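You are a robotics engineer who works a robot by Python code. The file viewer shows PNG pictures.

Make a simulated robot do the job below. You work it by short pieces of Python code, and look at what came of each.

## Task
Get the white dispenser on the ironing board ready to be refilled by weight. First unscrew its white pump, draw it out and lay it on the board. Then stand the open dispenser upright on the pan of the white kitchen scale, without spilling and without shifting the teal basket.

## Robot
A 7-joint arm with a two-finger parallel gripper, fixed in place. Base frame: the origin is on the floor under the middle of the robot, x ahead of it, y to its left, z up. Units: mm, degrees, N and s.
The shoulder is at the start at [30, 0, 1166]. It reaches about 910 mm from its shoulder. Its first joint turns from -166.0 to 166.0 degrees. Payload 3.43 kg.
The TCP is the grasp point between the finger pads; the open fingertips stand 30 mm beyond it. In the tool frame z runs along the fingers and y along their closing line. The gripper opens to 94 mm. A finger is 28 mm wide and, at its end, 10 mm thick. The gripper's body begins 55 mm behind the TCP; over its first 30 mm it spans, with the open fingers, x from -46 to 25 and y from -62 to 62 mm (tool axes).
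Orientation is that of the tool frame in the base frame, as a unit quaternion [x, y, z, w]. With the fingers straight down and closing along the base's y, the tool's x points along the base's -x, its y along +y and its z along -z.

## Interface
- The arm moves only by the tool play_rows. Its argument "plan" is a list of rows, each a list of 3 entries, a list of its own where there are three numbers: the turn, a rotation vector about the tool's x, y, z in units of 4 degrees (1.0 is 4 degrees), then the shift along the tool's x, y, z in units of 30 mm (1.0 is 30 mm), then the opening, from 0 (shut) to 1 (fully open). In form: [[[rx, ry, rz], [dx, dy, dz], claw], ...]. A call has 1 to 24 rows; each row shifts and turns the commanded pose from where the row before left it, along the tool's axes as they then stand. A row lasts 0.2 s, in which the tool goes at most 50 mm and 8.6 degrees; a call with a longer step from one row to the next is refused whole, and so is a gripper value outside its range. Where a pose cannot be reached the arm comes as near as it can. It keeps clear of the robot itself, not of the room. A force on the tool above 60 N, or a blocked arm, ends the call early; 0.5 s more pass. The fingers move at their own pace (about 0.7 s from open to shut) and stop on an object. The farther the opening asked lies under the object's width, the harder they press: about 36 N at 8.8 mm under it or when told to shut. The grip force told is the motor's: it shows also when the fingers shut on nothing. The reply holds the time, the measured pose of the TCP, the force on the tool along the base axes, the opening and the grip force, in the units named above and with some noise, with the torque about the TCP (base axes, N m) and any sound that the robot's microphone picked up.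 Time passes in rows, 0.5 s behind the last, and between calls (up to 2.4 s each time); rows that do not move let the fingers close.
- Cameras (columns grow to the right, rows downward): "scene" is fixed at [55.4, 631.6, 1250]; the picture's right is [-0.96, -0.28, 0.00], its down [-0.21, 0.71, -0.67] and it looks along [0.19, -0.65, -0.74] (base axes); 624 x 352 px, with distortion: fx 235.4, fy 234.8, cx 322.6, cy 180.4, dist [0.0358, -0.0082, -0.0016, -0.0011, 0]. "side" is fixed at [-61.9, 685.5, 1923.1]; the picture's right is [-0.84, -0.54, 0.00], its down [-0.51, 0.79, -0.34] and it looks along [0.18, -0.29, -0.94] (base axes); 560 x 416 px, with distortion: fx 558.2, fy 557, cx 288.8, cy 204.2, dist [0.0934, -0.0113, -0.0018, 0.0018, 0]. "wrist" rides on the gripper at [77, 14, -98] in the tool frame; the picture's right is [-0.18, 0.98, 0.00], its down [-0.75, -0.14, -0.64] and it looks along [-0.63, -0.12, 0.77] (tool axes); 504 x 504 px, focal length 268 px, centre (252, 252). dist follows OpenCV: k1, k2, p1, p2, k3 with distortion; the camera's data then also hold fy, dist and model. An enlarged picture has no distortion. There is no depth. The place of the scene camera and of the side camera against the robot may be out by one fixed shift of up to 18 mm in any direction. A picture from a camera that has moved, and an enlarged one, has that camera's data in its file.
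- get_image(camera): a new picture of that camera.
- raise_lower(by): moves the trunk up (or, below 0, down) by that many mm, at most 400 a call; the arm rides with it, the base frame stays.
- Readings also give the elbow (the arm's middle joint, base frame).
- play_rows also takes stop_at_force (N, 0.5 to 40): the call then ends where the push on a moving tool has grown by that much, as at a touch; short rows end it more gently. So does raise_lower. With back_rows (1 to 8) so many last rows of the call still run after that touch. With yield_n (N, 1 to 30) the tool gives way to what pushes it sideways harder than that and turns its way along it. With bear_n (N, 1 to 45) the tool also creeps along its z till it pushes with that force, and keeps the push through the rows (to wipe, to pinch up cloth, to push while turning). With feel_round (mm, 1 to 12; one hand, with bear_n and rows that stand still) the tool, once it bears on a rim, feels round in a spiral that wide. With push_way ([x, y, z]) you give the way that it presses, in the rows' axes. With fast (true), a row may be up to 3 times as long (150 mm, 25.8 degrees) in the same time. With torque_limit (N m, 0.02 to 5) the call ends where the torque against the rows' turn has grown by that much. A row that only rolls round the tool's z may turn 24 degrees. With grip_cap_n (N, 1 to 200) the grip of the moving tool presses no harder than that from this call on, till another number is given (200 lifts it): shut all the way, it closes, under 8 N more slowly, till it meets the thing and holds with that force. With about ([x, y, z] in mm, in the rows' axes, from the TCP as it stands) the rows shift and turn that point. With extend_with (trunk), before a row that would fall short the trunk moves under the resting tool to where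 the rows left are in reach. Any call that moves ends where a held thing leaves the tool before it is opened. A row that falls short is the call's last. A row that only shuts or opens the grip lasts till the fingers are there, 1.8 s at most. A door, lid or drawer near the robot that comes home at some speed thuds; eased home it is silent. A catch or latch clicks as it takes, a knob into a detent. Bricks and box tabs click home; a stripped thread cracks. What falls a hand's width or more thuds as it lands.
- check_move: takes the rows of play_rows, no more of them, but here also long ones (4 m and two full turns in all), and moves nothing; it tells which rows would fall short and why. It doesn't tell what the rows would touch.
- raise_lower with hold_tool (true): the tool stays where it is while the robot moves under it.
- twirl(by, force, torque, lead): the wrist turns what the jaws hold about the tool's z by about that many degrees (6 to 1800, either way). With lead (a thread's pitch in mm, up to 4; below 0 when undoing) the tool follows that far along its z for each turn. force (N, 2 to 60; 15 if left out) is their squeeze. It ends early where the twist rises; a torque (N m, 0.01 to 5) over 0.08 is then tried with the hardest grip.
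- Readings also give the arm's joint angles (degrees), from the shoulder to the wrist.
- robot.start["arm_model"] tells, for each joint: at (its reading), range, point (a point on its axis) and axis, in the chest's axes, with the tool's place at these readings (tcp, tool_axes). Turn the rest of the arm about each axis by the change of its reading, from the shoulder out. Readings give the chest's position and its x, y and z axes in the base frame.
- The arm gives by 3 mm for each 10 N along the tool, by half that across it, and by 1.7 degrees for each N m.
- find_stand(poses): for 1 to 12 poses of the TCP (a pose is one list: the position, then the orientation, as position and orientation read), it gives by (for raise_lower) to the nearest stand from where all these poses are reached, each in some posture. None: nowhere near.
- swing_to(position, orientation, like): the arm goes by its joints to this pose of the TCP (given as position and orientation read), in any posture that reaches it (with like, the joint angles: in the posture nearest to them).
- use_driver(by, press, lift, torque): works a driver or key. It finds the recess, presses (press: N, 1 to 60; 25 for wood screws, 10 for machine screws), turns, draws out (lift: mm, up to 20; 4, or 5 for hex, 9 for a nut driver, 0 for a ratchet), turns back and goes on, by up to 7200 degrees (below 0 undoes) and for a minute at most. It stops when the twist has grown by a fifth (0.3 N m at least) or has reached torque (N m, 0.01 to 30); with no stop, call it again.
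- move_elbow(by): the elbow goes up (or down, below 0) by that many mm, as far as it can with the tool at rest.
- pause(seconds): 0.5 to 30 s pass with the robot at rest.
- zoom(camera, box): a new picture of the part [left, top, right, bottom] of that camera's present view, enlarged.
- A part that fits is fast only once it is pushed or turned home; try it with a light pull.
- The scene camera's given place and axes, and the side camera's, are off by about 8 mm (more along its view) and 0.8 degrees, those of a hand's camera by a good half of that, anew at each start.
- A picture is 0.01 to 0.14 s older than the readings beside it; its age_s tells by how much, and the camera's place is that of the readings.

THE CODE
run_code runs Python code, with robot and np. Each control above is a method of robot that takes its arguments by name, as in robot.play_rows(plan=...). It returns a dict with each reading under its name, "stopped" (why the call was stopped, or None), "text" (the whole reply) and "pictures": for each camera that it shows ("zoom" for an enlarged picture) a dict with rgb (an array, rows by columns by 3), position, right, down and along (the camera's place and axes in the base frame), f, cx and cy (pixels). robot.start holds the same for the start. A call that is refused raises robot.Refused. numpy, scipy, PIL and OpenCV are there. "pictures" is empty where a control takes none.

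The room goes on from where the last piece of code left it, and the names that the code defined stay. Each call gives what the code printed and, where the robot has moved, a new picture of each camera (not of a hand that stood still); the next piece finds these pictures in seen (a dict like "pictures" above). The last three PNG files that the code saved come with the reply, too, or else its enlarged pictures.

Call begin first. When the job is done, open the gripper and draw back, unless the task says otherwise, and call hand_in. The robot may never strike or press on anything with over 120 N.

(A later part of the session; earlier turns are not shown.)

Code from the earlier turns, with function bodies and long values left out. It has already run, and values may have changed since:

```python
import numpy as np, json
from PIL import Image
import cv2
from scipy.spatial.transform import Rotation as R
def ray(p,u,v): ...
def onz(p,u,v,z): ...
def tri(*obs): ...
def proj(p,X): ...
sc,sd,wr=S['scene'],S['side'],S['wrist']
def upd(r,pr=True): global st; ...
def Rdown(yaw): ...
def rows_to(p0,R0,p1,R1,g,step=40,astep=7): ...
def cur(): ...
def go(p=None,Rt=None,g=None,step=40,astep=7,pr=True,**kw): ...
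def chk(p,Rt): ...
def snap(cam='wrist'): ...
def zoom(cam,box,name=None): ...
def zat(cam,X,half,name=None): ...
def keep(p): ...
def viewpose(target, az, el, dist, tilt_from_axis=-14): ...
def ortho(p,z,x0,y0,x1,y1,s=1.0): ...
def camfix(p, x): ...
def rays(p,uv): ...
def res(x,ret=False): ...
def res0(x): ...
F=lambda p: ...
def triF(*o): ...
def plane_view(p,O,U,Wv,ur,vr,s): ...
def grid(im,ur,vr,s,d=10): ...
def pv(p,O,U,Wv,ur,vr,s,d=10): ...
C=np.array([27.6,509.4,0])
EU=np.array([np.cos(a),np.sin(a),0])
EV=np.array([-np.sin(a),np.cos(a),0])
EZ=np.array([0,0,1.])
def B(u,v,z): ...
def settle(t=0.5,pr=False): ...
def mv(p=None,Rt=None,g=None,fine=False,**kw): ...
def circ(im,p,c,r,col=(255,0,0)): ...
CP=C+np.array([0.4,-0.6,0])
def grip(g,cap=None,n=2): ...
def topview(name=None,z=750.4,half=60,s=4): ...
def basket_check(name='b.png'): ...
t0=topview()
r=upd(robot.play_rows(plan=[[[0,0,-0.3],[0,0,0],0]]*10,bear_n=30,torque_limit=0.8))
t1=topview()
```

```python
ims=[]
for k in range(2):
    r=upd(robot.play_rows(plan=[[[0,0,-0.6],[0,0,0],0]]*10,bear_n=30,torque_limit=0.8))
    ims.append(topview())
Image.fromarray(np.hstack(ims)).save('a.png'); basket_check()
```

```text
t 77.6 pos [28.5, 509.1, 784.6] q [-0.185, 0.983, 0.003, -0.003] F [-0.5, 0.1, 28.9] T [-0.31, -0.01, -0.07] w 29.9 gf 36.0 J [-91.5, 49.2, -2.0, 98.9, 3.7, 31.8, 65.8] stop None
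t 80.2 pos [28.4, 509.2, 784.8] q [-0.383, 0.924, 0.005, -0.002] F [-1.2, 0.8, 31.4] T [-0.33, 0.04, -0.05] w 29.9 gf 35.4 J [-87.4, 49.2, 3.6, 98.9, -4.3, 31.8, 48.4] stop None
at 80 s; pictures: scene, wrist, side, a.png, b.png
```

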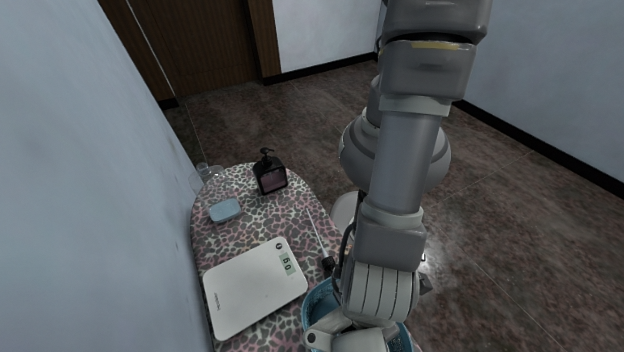

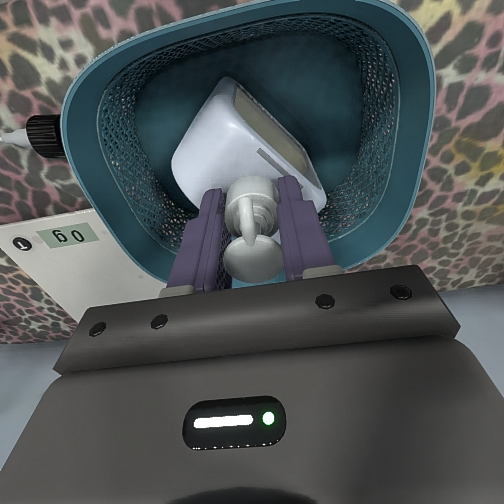

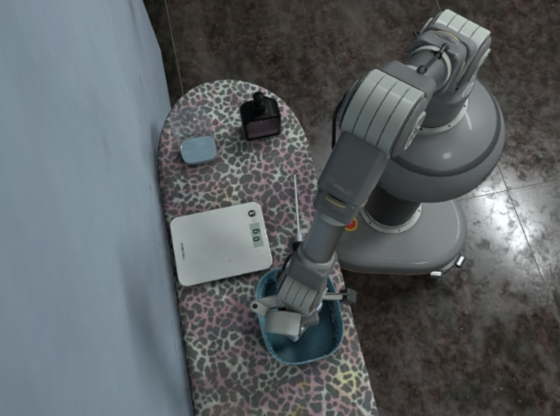

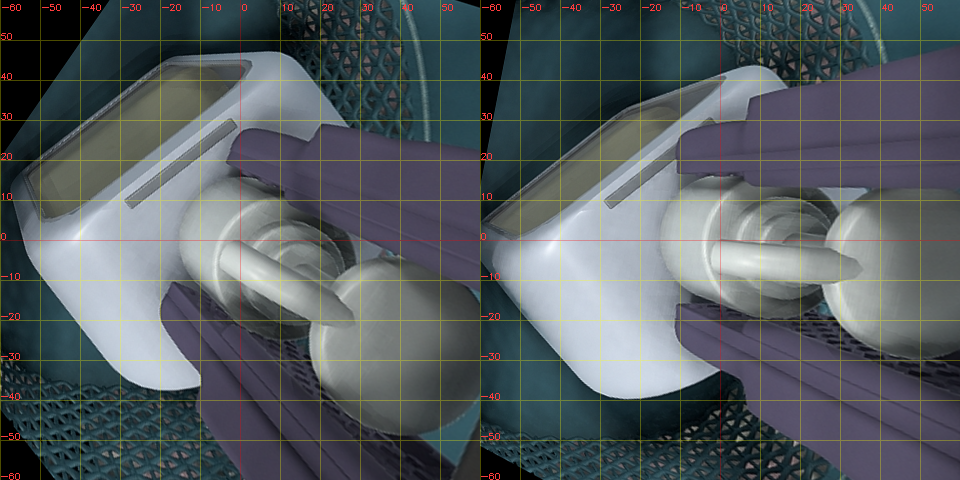

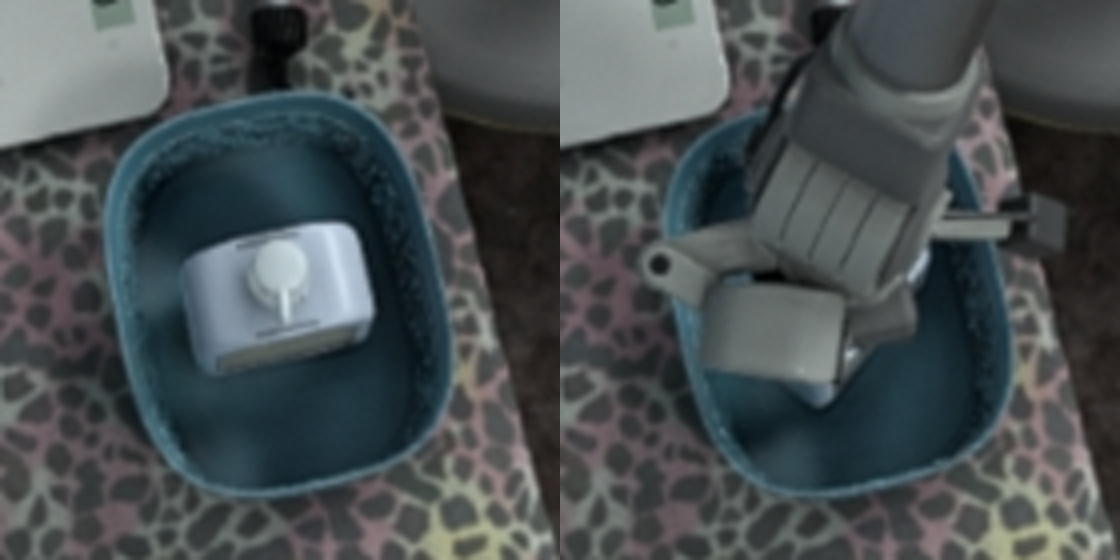

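```python
def yaw(): 
    x=cur()[1].apply([1,0,0]); return np.degrees(np.arctan2(x[1],x[0]))%360
ims=[]
upd(robot.play_rows(plan=[[[0,0,0],[0,0,0],0]]*6,bear_n=8))
for k in range(2):
    r=upd(robot.play_rows(plan=[[[0,0,-1.0],[0,0,0],0]]*15,bear_n=8,torque_limit=0.4))
    ims.append(topview()); print(yaw())
Image.fromarray(np.hstack(ims)).save('a.png'); basket_check()
```

```text
t 81.5 pos [28.1, 508.9, 785.1] q [-0.385, 0.923, 0.004, -0.002] F [-1.7, 2.0, 7.5] T [-0.05, 0.0, 0.02] w 29.9 gf 35.3 J [-87.5, 48.9, 3.6, 99.3, -4.4, 31.6, 48.3] stop None
t 85.1 pos [26.5, 508.8, 784.9] q [0.794, -0.608, -0.002, 0.002] F [0.3, 1.0, 8.5] T [-0.1, 0.01, -0.04] w 29.9 gf 35.7 J [-77.4, 50.4, 17.6, 99.1, -23.9, 34.1, 3.7] stop None
285.11420780868997
t 88.7 pos [26.8, 506.7, 786.8] q [0.992, -0.128, -0.003, 0.001] F [-0.6, -0.2, 10.3] T [-0.07, 0.0, -0.02] w 29.9 gf 34.9 J [-67.9, 53.7, 31.1, 99.2, -40.8, 39.1, -44.0] stop None
345.2947926126199
at 89 s; pictures: scene, wrist, side, a.png, b.png
```

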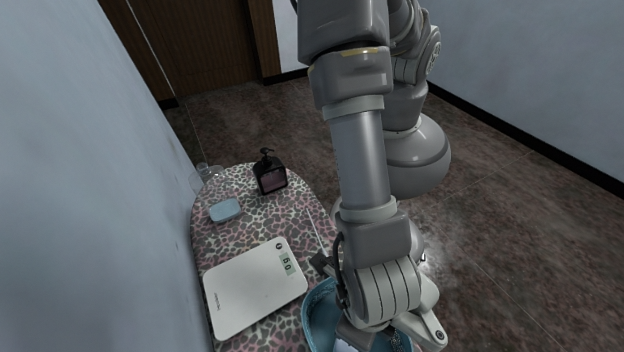

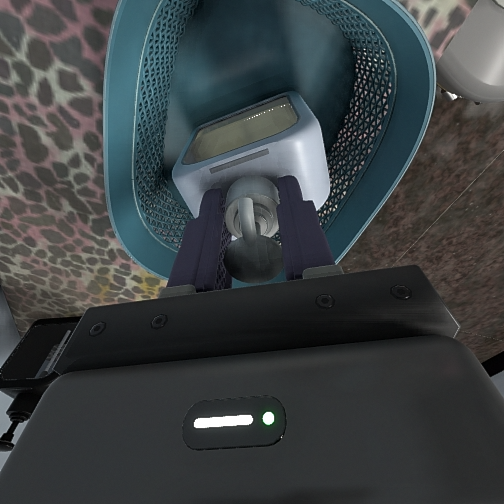

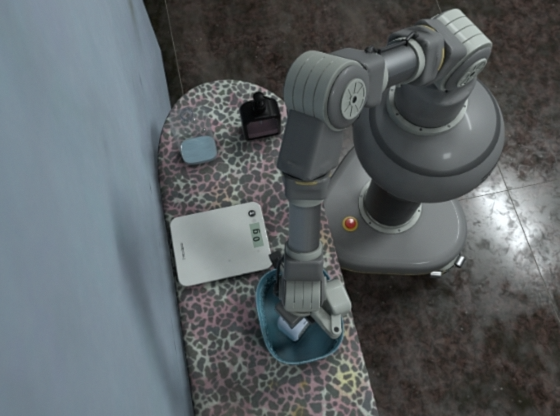

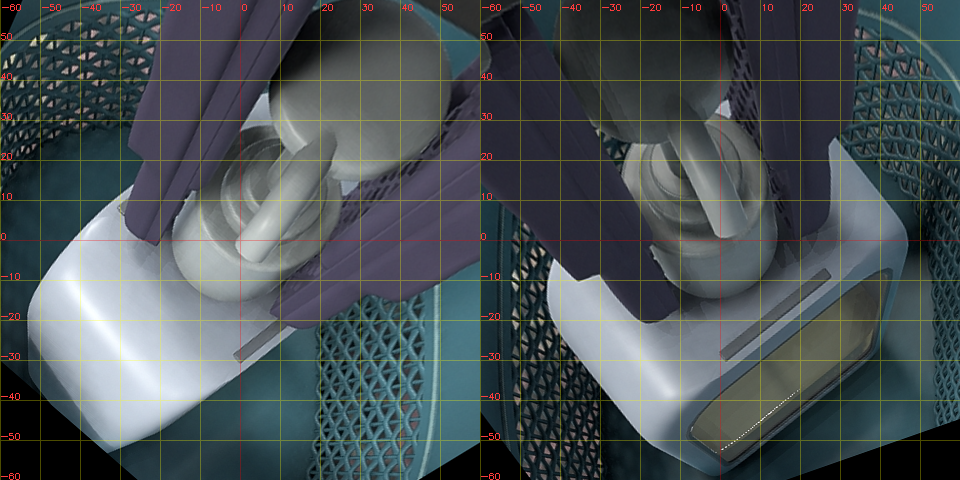

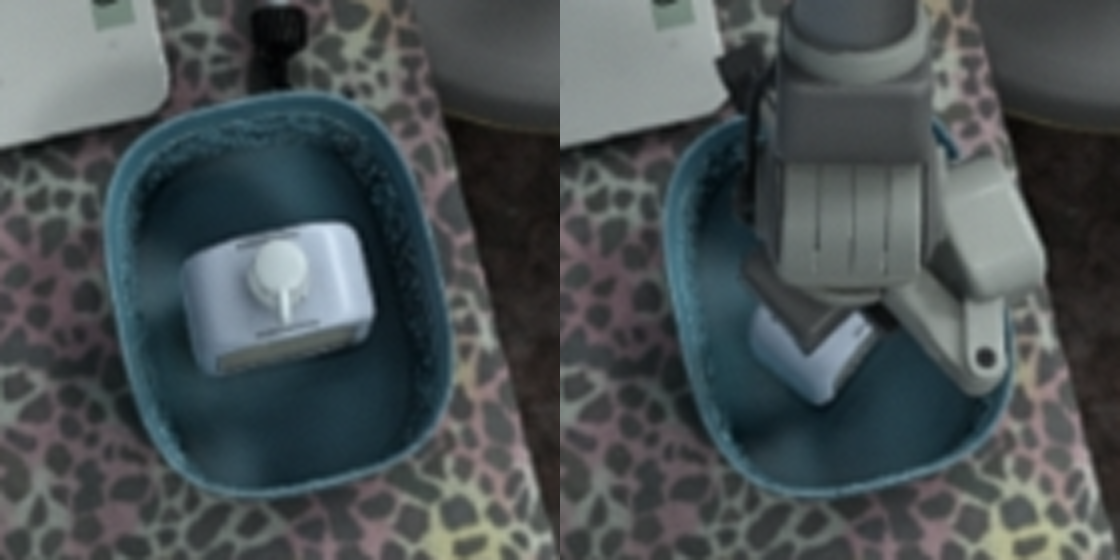

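```python
def roll(deg,g,per=10,**kw):
    n=int(np.ceil(abs(deg)/per)); rows=[[[0,0,-deg/n/4],[0,0,0],g]]*n
    for i in range(0,n,24):
        r=upd(robot.play_rows(plan=rows[i:i+24],**kw),False)
        if r['stopped']: print('STOP',r['stopped']); break
    return r
def regrip(y0,z):
    upd(robot.play_rows(plan=[[[0,0,0],[0,0,0],0]]*6,bear_n=1))
    grip(0.85)
    d=(y0-yaw())%360-360
    roll(d,0.85,per=15)
    mv(CP+EZ*z,Rdown(y0),fine=True)
CP=np.array([27.6,508.2,0])
regrip(165,786.5)
p=zat('wrist',B(0,0,760),90); im=p['rgb'].copy(); circ(im,F(p),CP+EZ*772,15.5); Image.fromarray(im).save('a.png')
```

```text
t 90.1 pos [27.2, 508.3, 785.7] q [0.992, -0.127, -0.004, 0.002] F [-0.3, -1.2, 1.4] T [-0.01, 0.0, 0.0] w 29.9 gf 35.5 J [-67.6, 53.8, 31.2, 99.1, -40.7, 39.2, -44.3] stop None
t 92.3 pos [27.7, 507.6, 786.0] q [0.992, -0.127, -0.001, -0.002] F [0.1, 0.3, -0.2] T [-0.01, -0.01, 0.03] w 80.2 gf 0.0 J [-67.9, 53.4, 30.8, 99.8, -41.2, 38.3, -43.6] stop None
t 99.6 pos [27.1, 506.8, 786.2] q [0.13, 0.991, 0.001, -0.003] F [-0.5, -0.1, -0.1] T [-0.01, -0.03, 0.02] w 80.2 gf 0.0 J [-97.9, 49.0, -10.4, 99.6, 15.0, 32.6, 93.4] stop None
at 100 s; pictures: scene, wrist, side, a.png
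```

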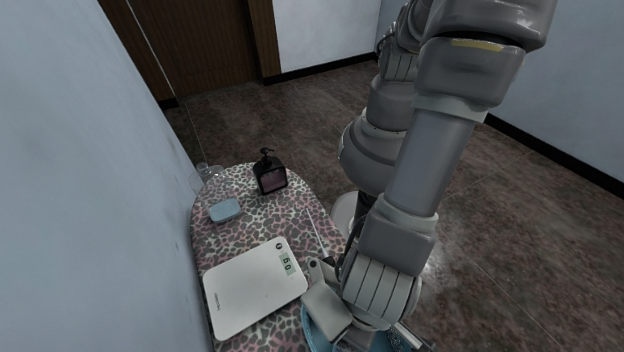

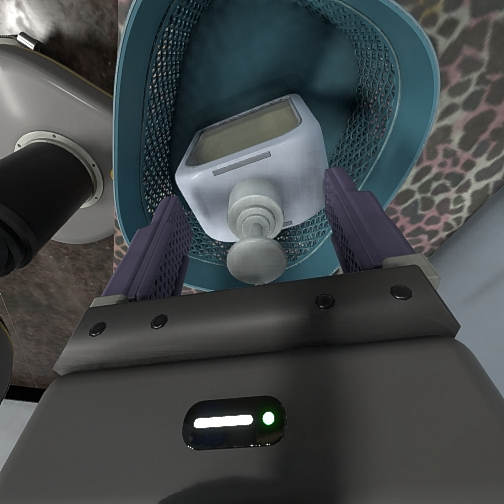

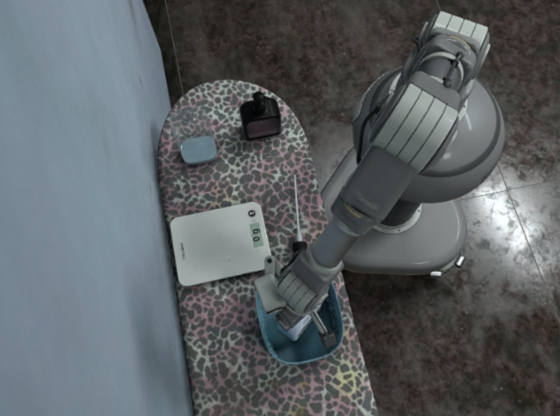

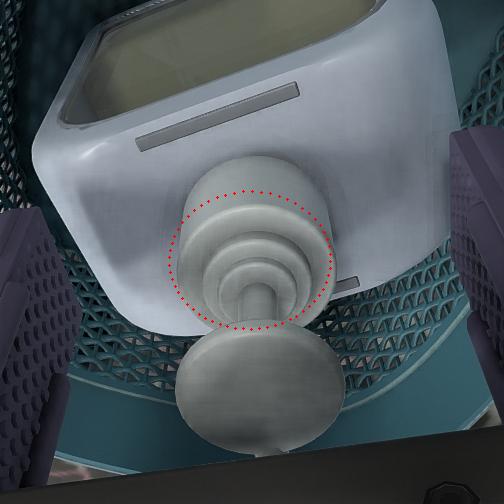

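```python
CP=np.array([28.4,509.2,0])
def stroke(deg=180,bear=6):
    grip(0.40); grip(0.0,cap=25)
    upd(robot.play_rows(plan=[[[0,0,0],[0,0,0],0]]*5,bear_n=bear))
    ims=[]
    for k in range(2):
        r=roll(deg/2,0,per=5,bear_n=bear,torque_limit=0.35); upd(r)
        ims.append(topview())
        if r['stopped']: break
    Image.fromarray(np.hstack(ims)).save('a.png')
mv(CP+EZ*786.5,Rdown(165),fine=True)
stroke()
basket_check()
```

```text
t 103.7 pos [30.4, 509.5, 786.7] q [0.132, 0.991, 0.001, 0.001] F [-0.1, -0.1, -0.6] T [-0.02, -0.01, 0.04] w 80.2 gf 0.0 J [-98.1, 49.3, -10.8, 99.0, 14.8, 33.1, 93.7] stop None
t 105.9 pos [30.3, 509.3, 786.8] q [0.132, 0.991, 0.0, 0.002] F [-0.1, -1.1, 0.3] T [0.01, 0.0, 0.0] w 37.4 gf 0.0 J [-98.1, 49.3, -10.8, 99.0, 14.8, 33.1, 93.7] stop None
t 108.0 pos [30.3, 509.1, 786.6] q [0.132, 0.991, 0.0, 0.002] F [0.5, -0.2, 0.0] T [-0.03, -0.01, 0.04] w 30.0 gf 21.0 J [-98.1, 49.3, -10.8, 99.0, 14.8, 33.1, 93.8] stop None
t 109.2 pos [30.4, 509.2, 786.4] q [0.132, 0.991, 0.0, 0.001] F [0.3, -1.5, 5.3] T [-0.06, 0.02, 0.02] w 30.0 gf 20.7 J [-98.0, 49.4, -10.8, 98.9, 14.8, 33.1, 93.7] stop None
t 113.4 pos [30.3, 509.5, 787.2] q [-0.608, 0.794, 0.0, 0.0] F [-1.1, 1.1, 7.6] T [0.09, 0.13, -0.03] w 30.0 gf 21.5 J [-82.4, 49.3, 10.4, 99.0, -14.7, 33.0, 26.7] stop None
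t 117.6 pos [29.8, 509.5, 787.4] q [0.991, -0.131, -0.002, 0.0] F [0.3, -1.0, 6.0] T [-0.09, 0.03, -0.03] w 30.0 gf 21.0 J [-67.6, 53.5, 31.1, 99.0, -40.7, 39.2, -43.9] stop None
at 118 s; pictures: scene, wrist, side, a.png, b.png
```

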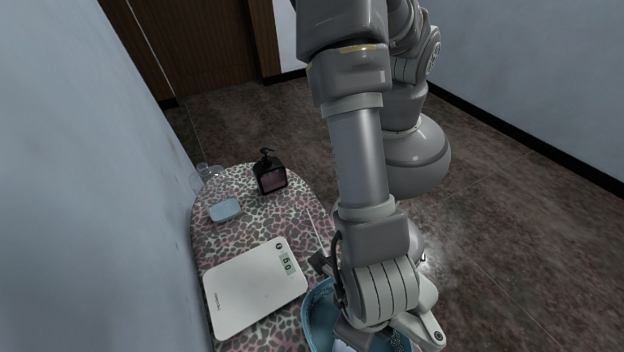

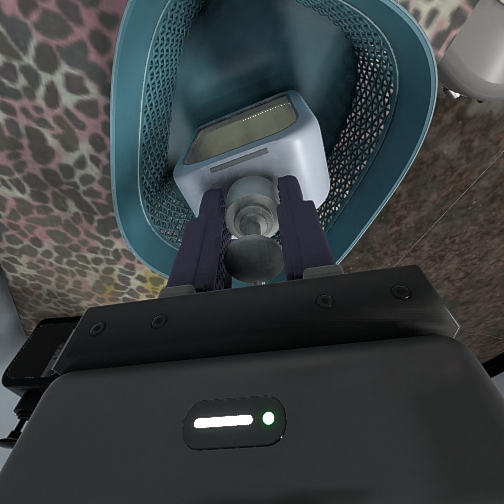

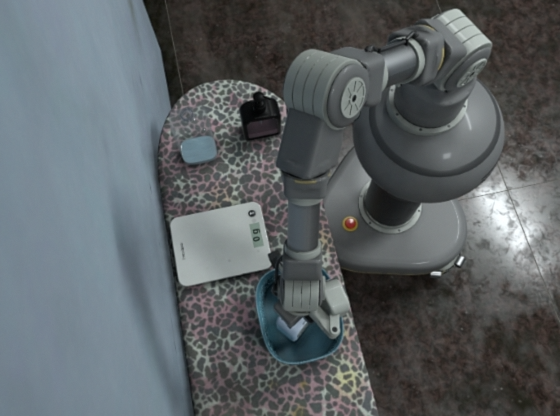

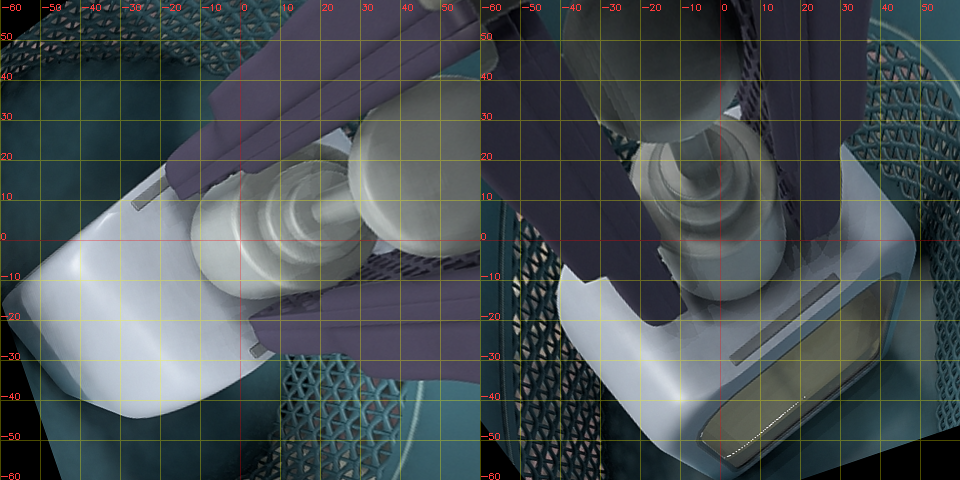

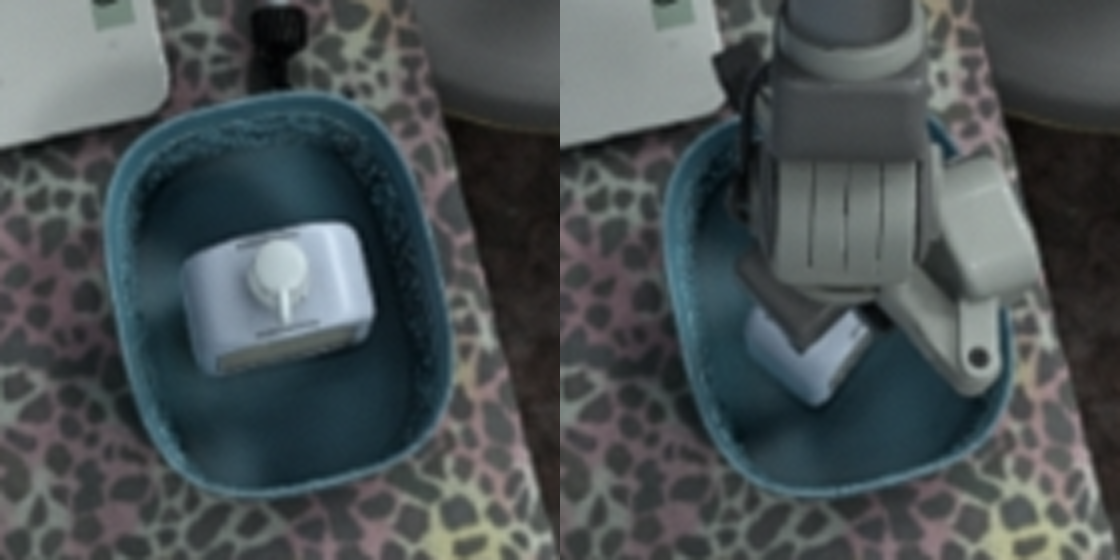

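```python
def pulltest(h=4):
    upd(robot.play_rows(plan=[[[0,0,0],[0,0,0],0]]*6,bear_n=1))
    settle(1.0,True)
    a=zoom('wrist',[160,80,350,270])
    upd(robot.play_rows(plan=[[[0,0,0],[0,0,-h/4/30],0]]*4)); settle(1.5,True)
    b=zoom('wrist',[160,80,350,270])
    Image.fromarray(np.hstack([a['rgb'],b['rgb']])).save('a.png')
pulltest(5)
```

```text
t 119.0 pos [29.7, 509.6, 787.5] q [0.992, -0.13, -0.002, 0.0] F [-0.8, 0.3, 0.5] T [-0.03, 0.05, 0.01] w 30.0 gf 20.8 J [-67.6, 53.5, 31.2, 99.1, -40.7, 39.2, -43.9] stop None
t 120.0 pos [29.8, 509.6, 787.5] q [0.992, -0.13, -0.002, 0.0] F [-0.4, 0.3, 0.7] T [-0.05, 0.01, 0.01] w 30.0 gf 21.4 J [-67.6, 53.5, 31.2, 99.1, -40.7, 39.2, -43.9] stop None
t 121.6 pos [30.2, 510.0, 792.6] q [0.992, -0.13, -0.002, 0.0] F [0.3, -0.4, -0.7] T [0.01, -0.01, 0.01] w 31.9 gf 0.1 J [-67.3, 53.1, 31.5, 99.1, -40.5, 39.6, -44.2] stop None
t 123.2 pos [30.2, 510.0, 792.5] q [0.992, -0.13, -0.002, 0.0] F [-1.0, -0.2, 1.3] T [-0.02, 0.0, 0.0] w 30.0 gf 21.1 J [-67.3, 53.1, 31.5, 99.1, -40.5, 39.6, -44.2] stop None
at 123 s; pictures: scene, wrist, side, a.png
```

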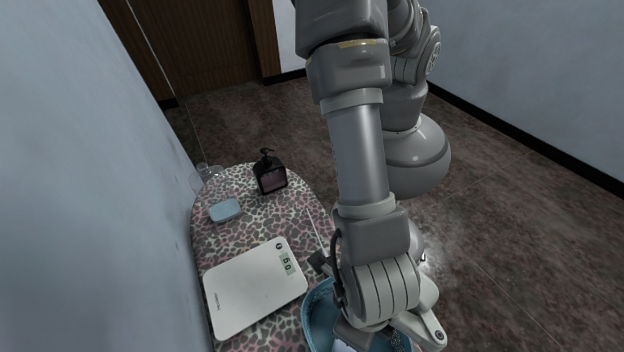

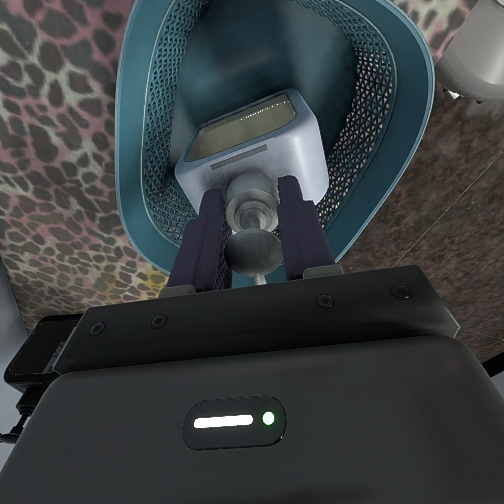

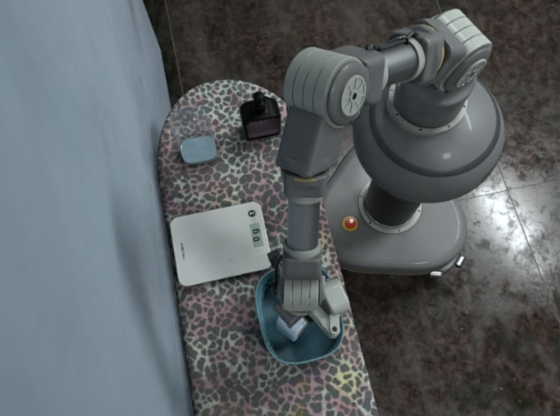

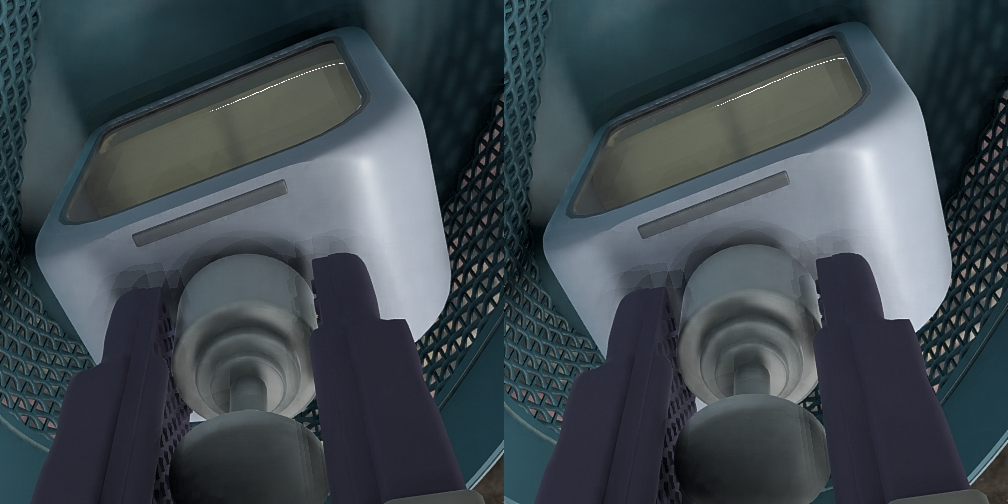

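```python
grip(0.42,cap=200)
p0,R0=cur()
mv(p0-EZ*5,R0)
grip(0.0,cap=200)
pulltest(5)
```

```text
t 124.8 pos [30.1, 510.1, 792.2] q [0.992, -0.13, -0.002, 0.0] F [-0.9, -0.2, 0.0] T [-0.03, 0.03, 0.0] w 38.7 gf 0.1 J [-67.4, 53.1, 31.5, 99.1, -40.5, 39.6, -44.2] stop None
t 126.4 pos [29.0, 510.0, 786.6] q [0.992, -0.13, -0.002, 0.0] F [0.9, -1.1, 0.0] T [-0.02, 0.0, 0.0] w 38.7 gf 0.2 J [-67.7, 53.6, 31.1, 99.0, -40.8, 39.1, -43.9] stop None
t 128.2 pos [29.0, 510.1, 786.4] q [0.992, -0.13, -0.002, 0.0] F [0.3, 0.7, 0.3] T [-0.01, 0.0, -0.01] w 29.8 gf 36.2 J [-67.7, 53.6, 31.1, 99.0, -40.8, 39.1, -43.9] stop None
t 129.6 pos [29.0, 509.9, 786.4] q [0.992, -0.13, -0.002, 0.0] F [0.8, 1.0, 0.3] T [0.01, 0.0, 0.0] w 29.8 gf 35.6 J [-67.7, 53.6, 31.1, 99.0, -40.8, 39.1, -43.9] stop None
t 130.6 pos [29.0, 509.9, 786.4] q [0.992, -0.13, -0.002, 0.0] F [0.1, -0.1, 0.9] T [-0.05, -0.01, 0.04] w 29.8 gf 36.2 J [-67.7, 53.6, 31.1, 99.0, -40.8, 39.1, -43.9] stop None
t 131.9 pos [29.0, 511.1, 791.0] q [0.992, -0.13, -0.002, 0.0] F [0.5, 0.3, -2.0] T [-0.01, -0.02, 0.01] w 29.8 gf 36.0 J [-67.5, 53.2, 31.4, 99.0, -40.5, 39.5, -44.0] stop None
t 133.4 pos [29.1, 511.1, 791.1] q [0.992, -0.13, -0.002, 0.0] F [0.2, 0.3, -1.7] T [0.0, 0.0, 0.01] w 29.8 gf 36.2 J [-67.5, 53.2, 31.4, 99.0, -40.5, 39.5, -44.1] stop None
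at 133 s; pictures: scene, wrist, side, a.png
```

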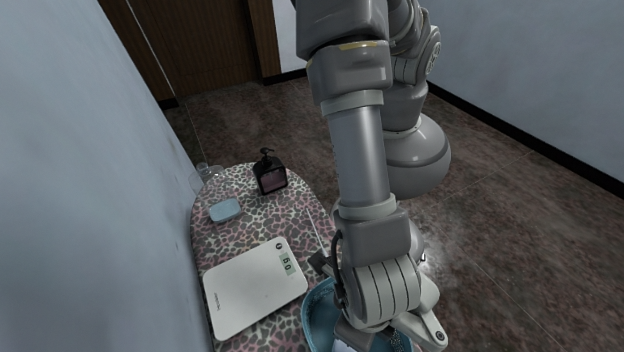

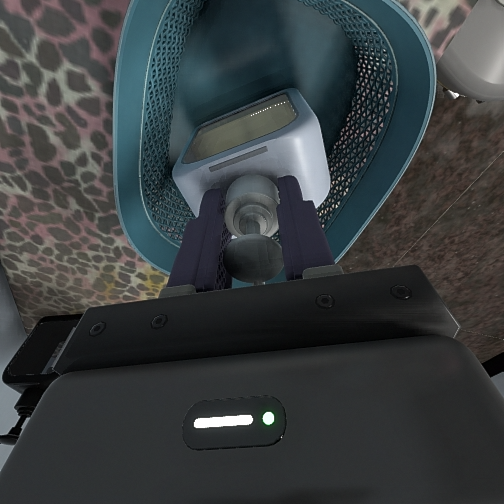

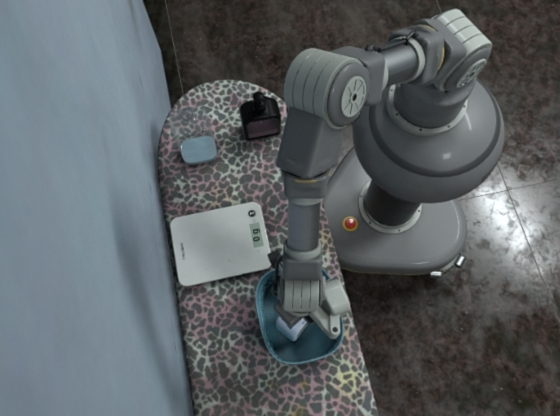

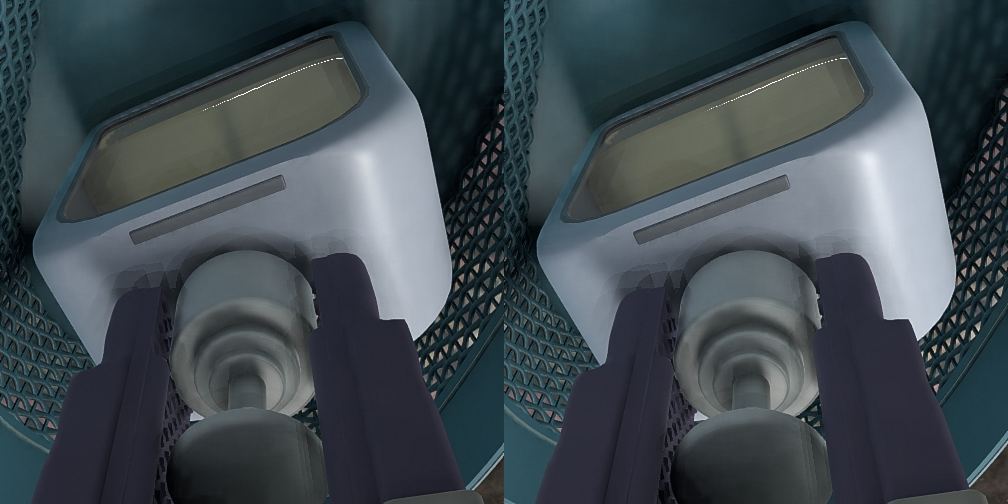

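```python
def setdown(h=5):
    upd(robot.play_rows(plan=[[[0,0,0],[0,0,h/5/30],0]]*5))
def stroke(deg=180,bear=6):
    grip(0.40); grip(0.0)
    upd(robot.play_rows(plan=[[[0,0,0],[0,0,0],0]]*5,bear_n=bear))
    ims=[]
    for k in range(2):
        r=roll(deg/2,0,per=5,bear_n=bear,torque_limit=0.35); upd(r)
        ims.append(topview())
        if r['stopped']: break
    Image.fromarray(np.hstack(ims)).save('b.png')
setdown(4.5)
CP=np.array([29.3,509.8,0])
regrip(165,787.5)
stroke()
pulltest(5)
```

```text
t 134.8 pos [26.9, 510.7, 786.5] q [0.992, -0.13, -0.003, 0.0] F [-0.2, 0.4, -0.6] T [-0.01, 0.03, 0.02] w 29.8 gf 35.9 J [-67.7, 53.7, 31.1, 98.8, -40.7, 39.2, -43.9] stop None
t 136.2 pos [27.2, 510.3, 786.5] q [0.992, -0.13, -0.003, -0.001] F [0.0, 1.2, 0.3] T [0.01, 0.03, -0.02] w 29.8 gf 36.1 J [-67.7, 53.6, 31.1, 99.0, -40.8, 39.1, -43.9] stop None
t 138.2 pos [28.2, 509.7, 786.1] q [0.992, -0.13, 0.002, -0.001] F [-0.3, -0.1, -0.6] T [0.0, 0.01, -0.01] w 80.0 gf 0.0 J [-68.2, 53.5, 30.7, 99.0, -41.1, 39.0, -43.4] stop None
t 145.2 pos [29.0, 510.1, 788.4] q [0.133, 0.991, 0.001, 0.002] F [-0.2, -0.1, 0.1] T [0.03, 0.01, 0.03] w 80.0 gf 0.0 J [-97.8, 49.1, -10.5, 99.1, 14.3, 33.0, 94.0] stop None
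t 147.2 pos [29.7, 509.6, 786.6] q [0.133, 0.991, 0.001, 0.002] F [-0.2, 0.4, -0.4] T [-0.01, 0.0, 0.0] w 37.8 gf 0.0 J [-97.8, 49.2, -10.5, 99.0, 14.3, 33.0, 94.1] stop None
t 149.5 pos [30.6, 509.2, 786.6] q [0.133, 0.991, 0.001, 0.002] F [0.3, -1.3, 3.4] T [-0.03, 0.0, 0.0] w 29.5 gf 36.0 J [-97.8, 49.2, -10.5, 98.9, 14.2, 33.1, 94.1] stop None
t 150.7 pos [30.6, 509.2, 786.6] q [0.133, 0.991, 0.001, 0.002] F [0.1, -0.6, 4.5] T [-0.04, 0.03, 0.01] w 29.5 gf 35.9 J [-97.8, 49.2, -10.5, 98.9, 14.3, 33.1, 94.1] stop None
t 154.9 pos [29.7, 510.5, 788.5] q [-0.607, 0.795, 0.001, 0.002] F [0.5, -0.2, 5.8] T [-0.03, 0.06, -0.05] w 29.5 gf 36.0 J [-82.3, 49.0, 10.6, 99.1, -15.1, 33.0, 27.2] stop None
t 159.1 pos [28.2, 511.5, 789.3] q [0.991, -0.131, 0.0, -0.002] F [-0.3, 2.5, 8.5] T [-0.17, 0.27, -0.07] w 29.5 gf 36.0 J [-67.6, 53.4, 31.3, 98.9, -40.9, 39.5, -43.7] stop None
t 160.6 pos [28.5, 511.0, 789.5] q [0.991, -0.131, 0.001, -0.002] F [-0.2, 0.3, 1.3] T [-0.05, 0.08, -0.01] w 29.5 gf 35.8 J [-67.7, 53.3, 31.2, 99.1, -41.1, 39.5, -43.5] stop None
t 161.6 pos [28.5, 511.0, 789.5] q [0.991, -0.131, 0.001, -0.002] F [0.3, 0.6, 1.3] T [-0.03, 0.03, 0.0] w 29.5 gf 35.6 J [-67.7, 53.3, 31.2, 99.1, -41.1, 39.5, -43.5] stop None
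t 162.5 pos [29.8, 509.7, 791.7] q [0.991, -0.131, 0.002, -0.002] F [-0.4, -0.1, -2.6] T [-0.05, -0.02, -0.02] w 29.5 gf 35.9 J [-67.6, 52.9, 31.3, 99.4, -41.0, 39.5, -43.5] stop None
t 164.1 pos [29.8, 510.6, 793.4] q [0.991, -0.131, 0.002, -0.002] F [-0.5, -0.4, -2.0] T [-0.02, -0.02, 0.02] w 29.5 gf 36.3 J [-67.6, 52.9, 31.3, 99.3, -40.9, 39.6, -43.6] stop None
at 164 s; pictures: scene, wrist, side, b.png, a.png
```

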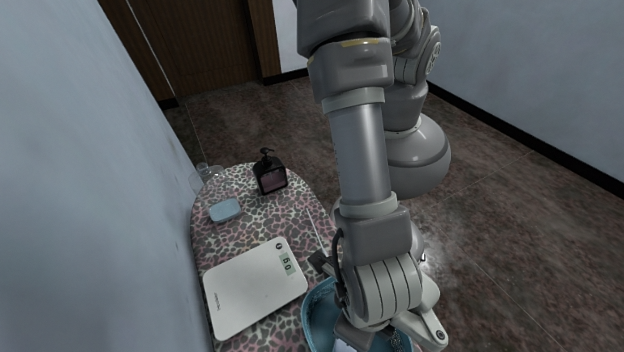

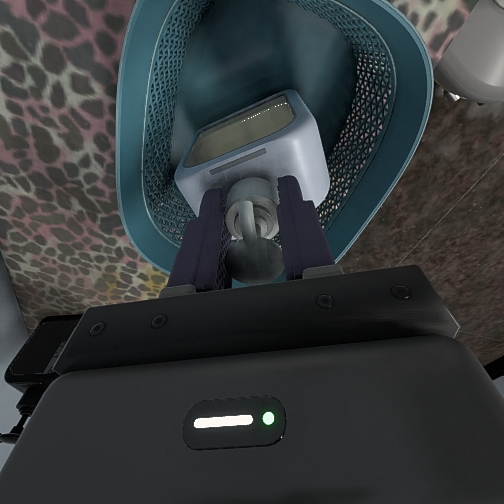

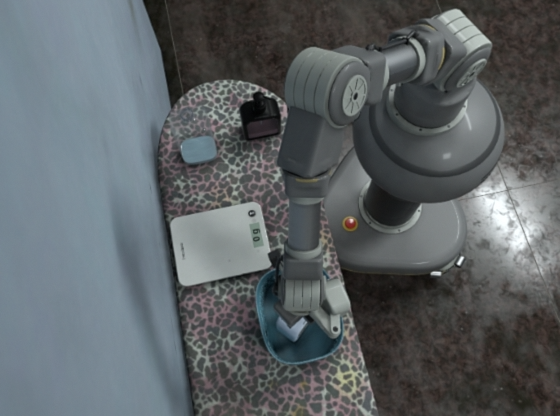

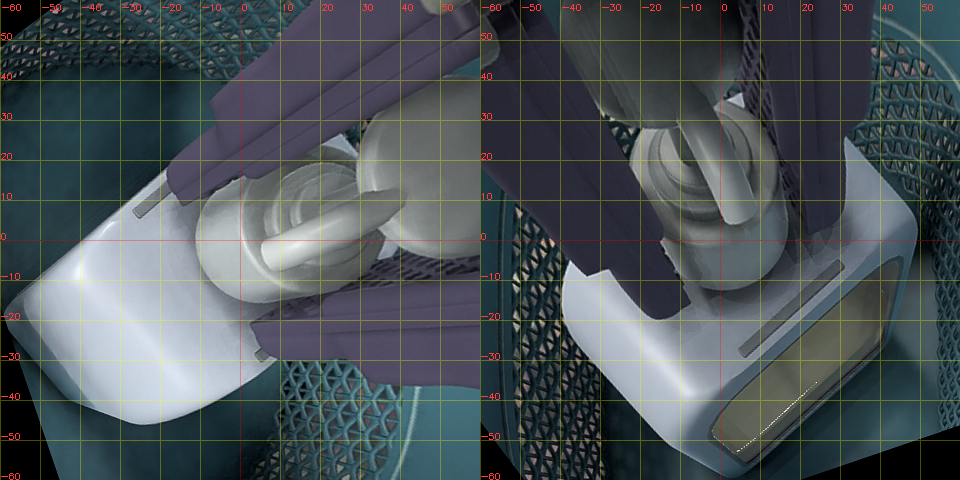

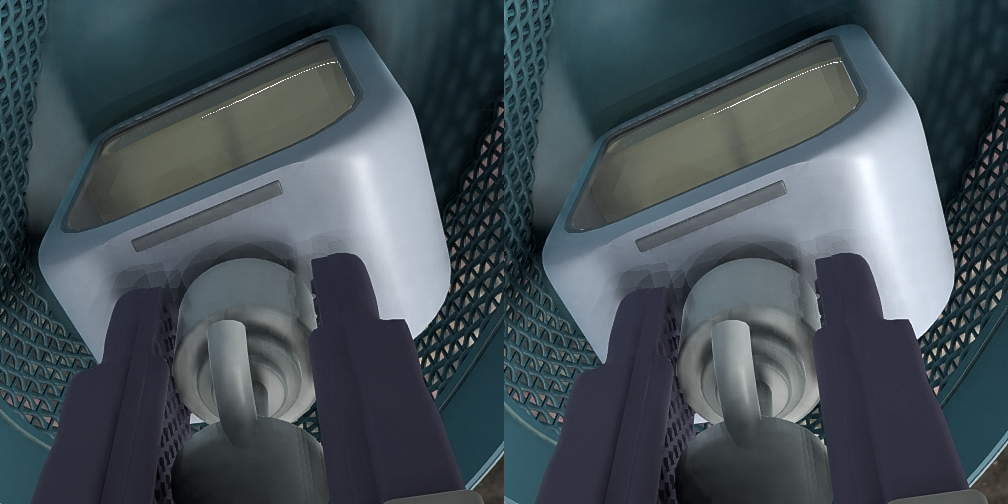

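```python
setdown(4.5)
CP=np.array([29.3,510.3,0])
regrip(165,790)
stroke()
pulltest(5)
```

```text
t 165.2 pos [29.4, 510.4, 790.4] q [0.991, -0.131, 0.002, -0.002] F [-0.3, 0.2, -0.5] T [-0.01, 0.0, -0.01] w 29.5 gf 35.8 J [-67.7, 53.2, 31.1, 99.2, -41.1, 39.4, -43.5] stop None
t 166.6 pos [29.2, 510.4, 790.3] q [0.991, -0.131, 0.002, -0.002] F [0.8, 0.0, 1.6] T [-0.04, -0.05, -0.01] w 29.5 gf 36.1 J [-67.7, 53.3, 31.2, 99.0, -41.1, 39.5, -43.5] stop None
t 168.6 pos [29.6, 510.1, 789.2] q [0.991, -0.131, 0.002, -0.001] F [-0.1, 0.0, -0.5] T [-0.01, -0.04, -0.01] w 80.4 gf 0.0 J [-67.8, 53.4, 31.2, 98.9, -41.1, 39.6, -43.6] stop None
t 175.2 pos [29.7, 510.1, 790.3] q [0.13, 0.992, -0.002, -0.001] F [0.0, -0.4, -0.1] T [0.0, -0.01, -0.01] w 80.4 gf 0.1 J [-97.4, 48.9, -10.0, 98.7, 13.9, 33.8, 93.9] stop None
t 177.1 pos [28.6, 509.4, 790.0] q [0.13, 0.992, -0.002, -0.001] F [0.3, 0.6, 0.0] T [-0.02, 0.03, -0.01] w 38.0 gf 0.0 J [-97.4, 48.9, -10.0, 98.8, 14.0, 33.6, 93.9] stop None
t 178.9 pos [29.1, 509.7, 790.7] q [0.13, 0.992, -0.003, -0.001] F [0.3, -0.6, 0.5] T [-0.06, -0.01, 0.0] w 29.7 gf 36.2 J [-97.4, 48.9, -10.0, 98.8, 13.9, 33.8, 93.9] stop None
t 180.1 pos [29.2, 509.8, 790.6] q [0.13, 0.992, -0.002, -0.001] F [0.2, 0.0, 4.8] T [-0.07, -0.01, 0.0] w 29.7 gf 36.1 J [-97.4, 48.9, -10.0, 98.7, 13.9, 33.8, 93.9] stop None
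t 184.3 pos [29.1, 509.5, 790.6] q [-0.607, 0.795, -0.003, 0.001] F [0.9, -0.7, 8.4] T [-0.01, -0.04, -0.02] w 29.7 gf 35.9 J [-82.3, 49.0, 10.7, 98.8, -15.1, 33.8, 27.4] stop None
t 188.5 pos [29.4, 510.0, 790.6] q [0.991, -0.131, -0.001, -0.002] F [0.4, -0.4, 7.0] T [0.03, -0.07, 0.02] w 29.7 gf 36.1 J [-67.6, 53.3, 31.3, 99.0, -41.0, 39.5, -43.6] stop None
t 189.8 pos [29.2, 510.1, 790.8] q [0.991, -0.131, -0.001, 0.0] F [1.2, -0.5, 1.1] T [-0.02, -0.01, -0.02] w 29.7 gf 36.1 J [-67.4, 53.4, 31.5, 98.9, -40.8, 39.8, -43.9] stop None
t 190.8 pos [29.2, 510.1, 790.8] q [0.991, -0.131, -0.001, 0.0] F [0.6, -0.2, 0.6] T [0.0, 0.03, -0.03] w 29.7 gf 36.2 J [-67.4, 53.4, 31.5, 98.9, -40.8, 39.8, -43.9] stop None
t 192.1 pos [29.6, 508.7, 794.9] q [0.991, -0.131, -0.001, 0.0] F [0.6, -0.9, -0.2] T [-0.01, 0.01, -0.03] w 29.7 gf 36.4 J [-67.2, 52.8, 31.8, 99.3, -40.6, 40.0, -44.0] stop None
t 193.6 pos [29.6, 508.8, 794.6] q [0.991, -0.131, -0.001, 0.0] F [-0.2, -0.2, 0.1] T [-0.04, 0.03, 0.02] w 29.7 gf 35.6 J [-67.2, 52.8, 31.8, 99.2, -40.6, 40.0, -44.0] stop None
at 194 s; pictures: scene, wrist, side, b.png, a.png
```

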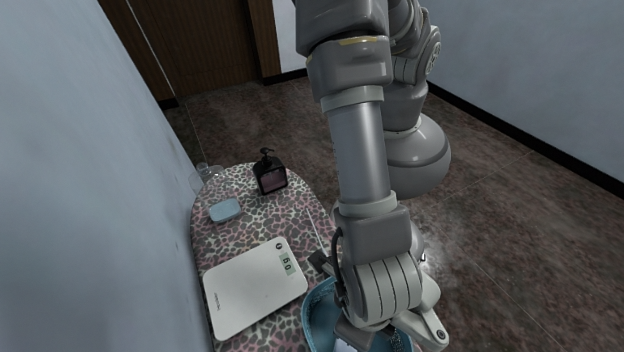

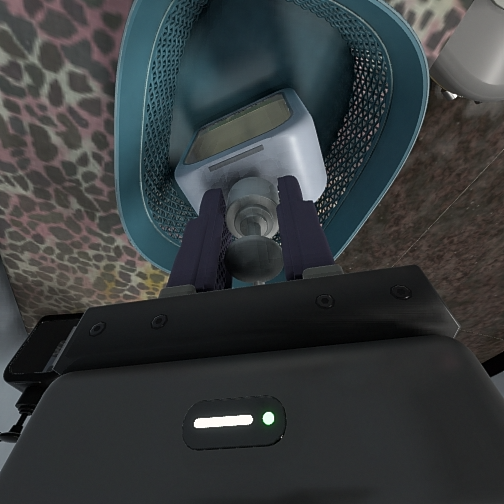

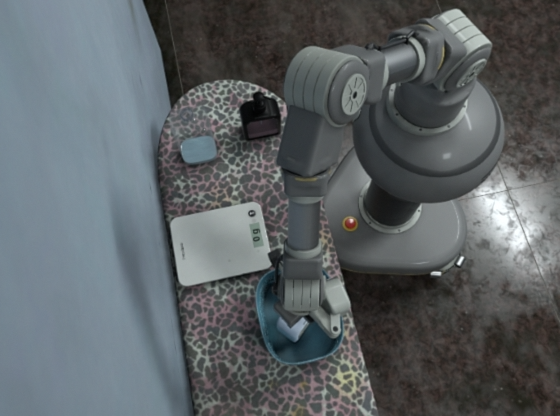

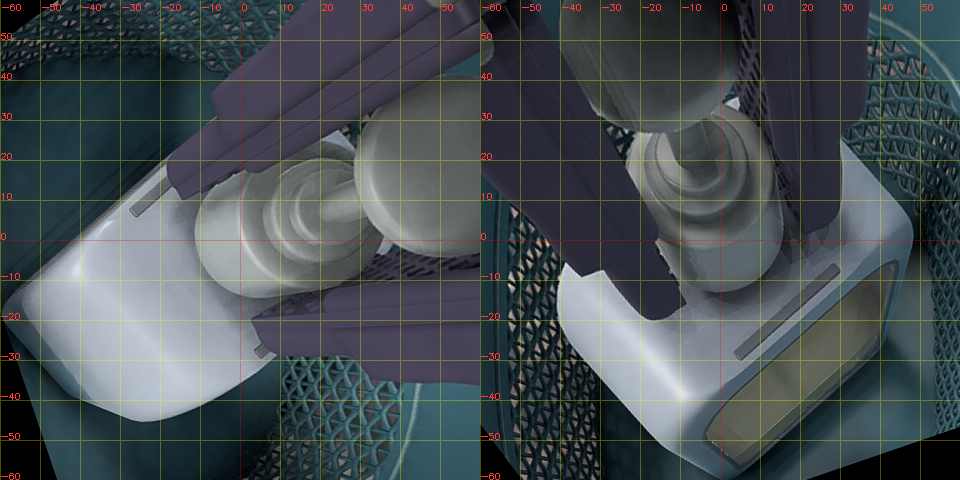

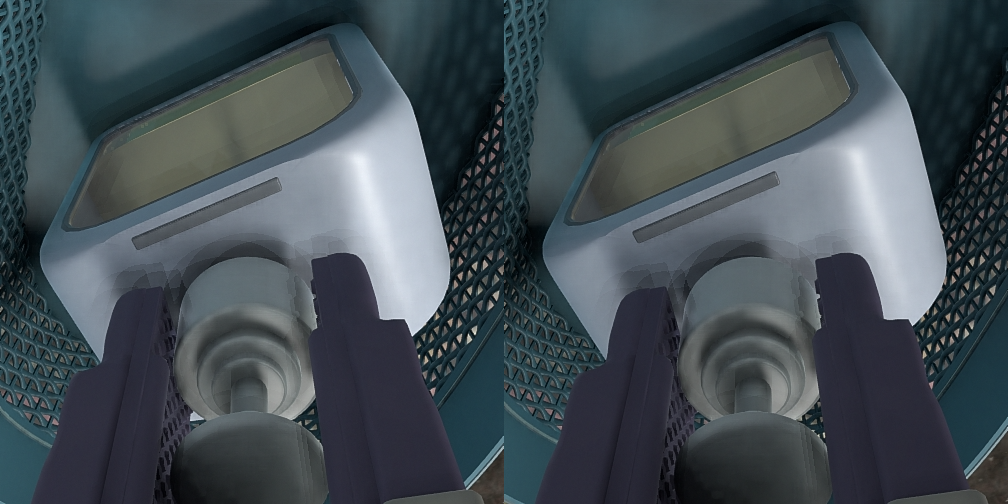

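```python
p0,R0=cur()
for nm,a,b in [('hole',(337,329),(440,336)),('box',(337,295),(428,290)),('cam',(275,258),(318,262))]:
    X,e=tri((seen['side'],*a),(seen['scene'],*b)); print(nm,X,e,R0.inv().apply(X+[0,0,25]-p0))
def Rtilt(yw,phi): return Rdown(yw)*R.from_rotvec([0,np.radians(phi),0])
PHI=62
Rp=Rtilt(345,PHI); print('z',Rp.apply([0,0,1]),'x',Rp.apply([1,0,0]))
Rl=Rtilt(225,PHI-90); print('z',Rl.apply([0,0,1]),'x',Rl.apply([1,0,0]))
def chkpath(ps):
    p0,R0=cur(); rows=[]
    for p,Rt in ps:
        rr=rows_to(p0,R0,p,Rt,0,150,25); rows+=rr; p0,R0=np.array(p),Rt
    print(len(rows)); return robot.check_move(plan=rows)['text']
Pg=CP+EZ*773-22*Rp.apply([0,0,1])
print(Pg)
print(chkpath([(Pg,Rp),(Pg+EZ*150,Rp),(B(0,200,900),Rtilt(285,PHI-45)),(B(0,200,800),Rl),(B(0,200,670),Rl)]))
```

```text
hole [-64.3 532.6 907.9] [5.7, 5.7] [ -97.1    1.4 -138.1]
box [-38.  490.7 939.1] [10.7, 10.7] [ -60.9   35.1 -169.3]
cam [113.7 462.4 833.2] [0.1, 0.1] [ 93.1  23.  -63.8]
z [ 0.9 -0.2 -0.5] x [ 0.5 -0.1  0.9]
z [ 0.3  0.3 -0.9] x [-0.6 -0.6 -0.5]
[ 10.5 515.3 783.3]
11
would fall short: row 6, 7, 8 (row 6: joint 6 at its end (1 is at the shoulder); short by 9.0 mm and 3.0 degrees; another posture of the arm reaches the last pose; with extend_with the robot looks for a place from which the rows are in reach)
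at 194 s; pictures: scene, wrist, side
```

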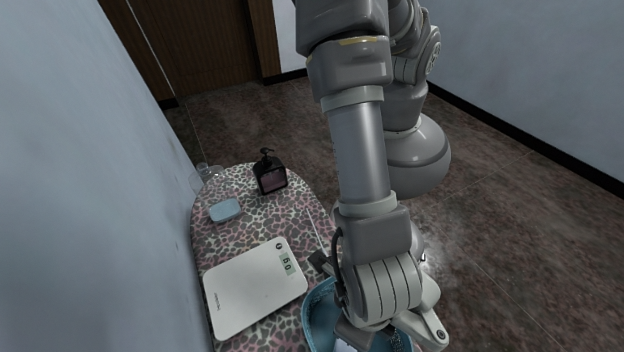

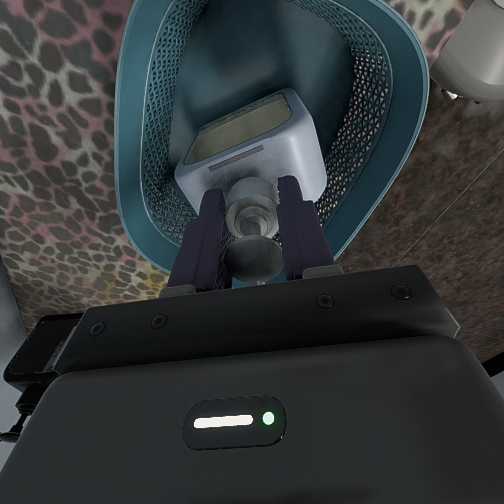

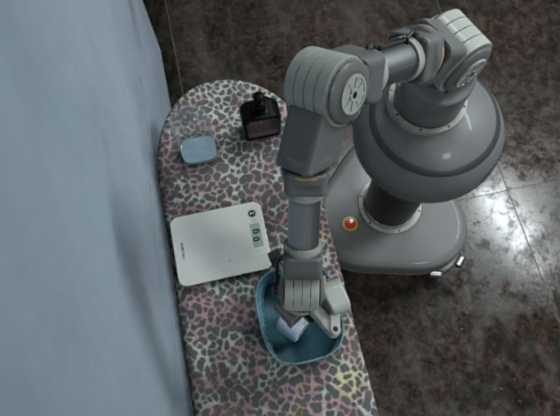

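```python
for yw in [345,15]:
    Rp=Rtilt(yw,PHI); Pg=CP+EZ*773-22*Rp.apply([0,0,1])
    for yl in [225,270,300]:
        Rl=Rtilt(yl,PHI-90)
        print(yw,yl,chkpath([(Pg,Rp),(Pg+EZ*150,Rp),(B(0,60,920),Rtilt(yw,0)),(B(0,200,840),Rl),(B(0,200,670),Rl)]))
```

```text
14
345 225 every row is in reach
13
345 270 every row is in reach
12
345 300 every row is in reach
16
15 225 every row is in reach
14
15 270 every row is in reach
13
15 300 every row is in reach
at 194 s; pictures: scene, wrist, side
```

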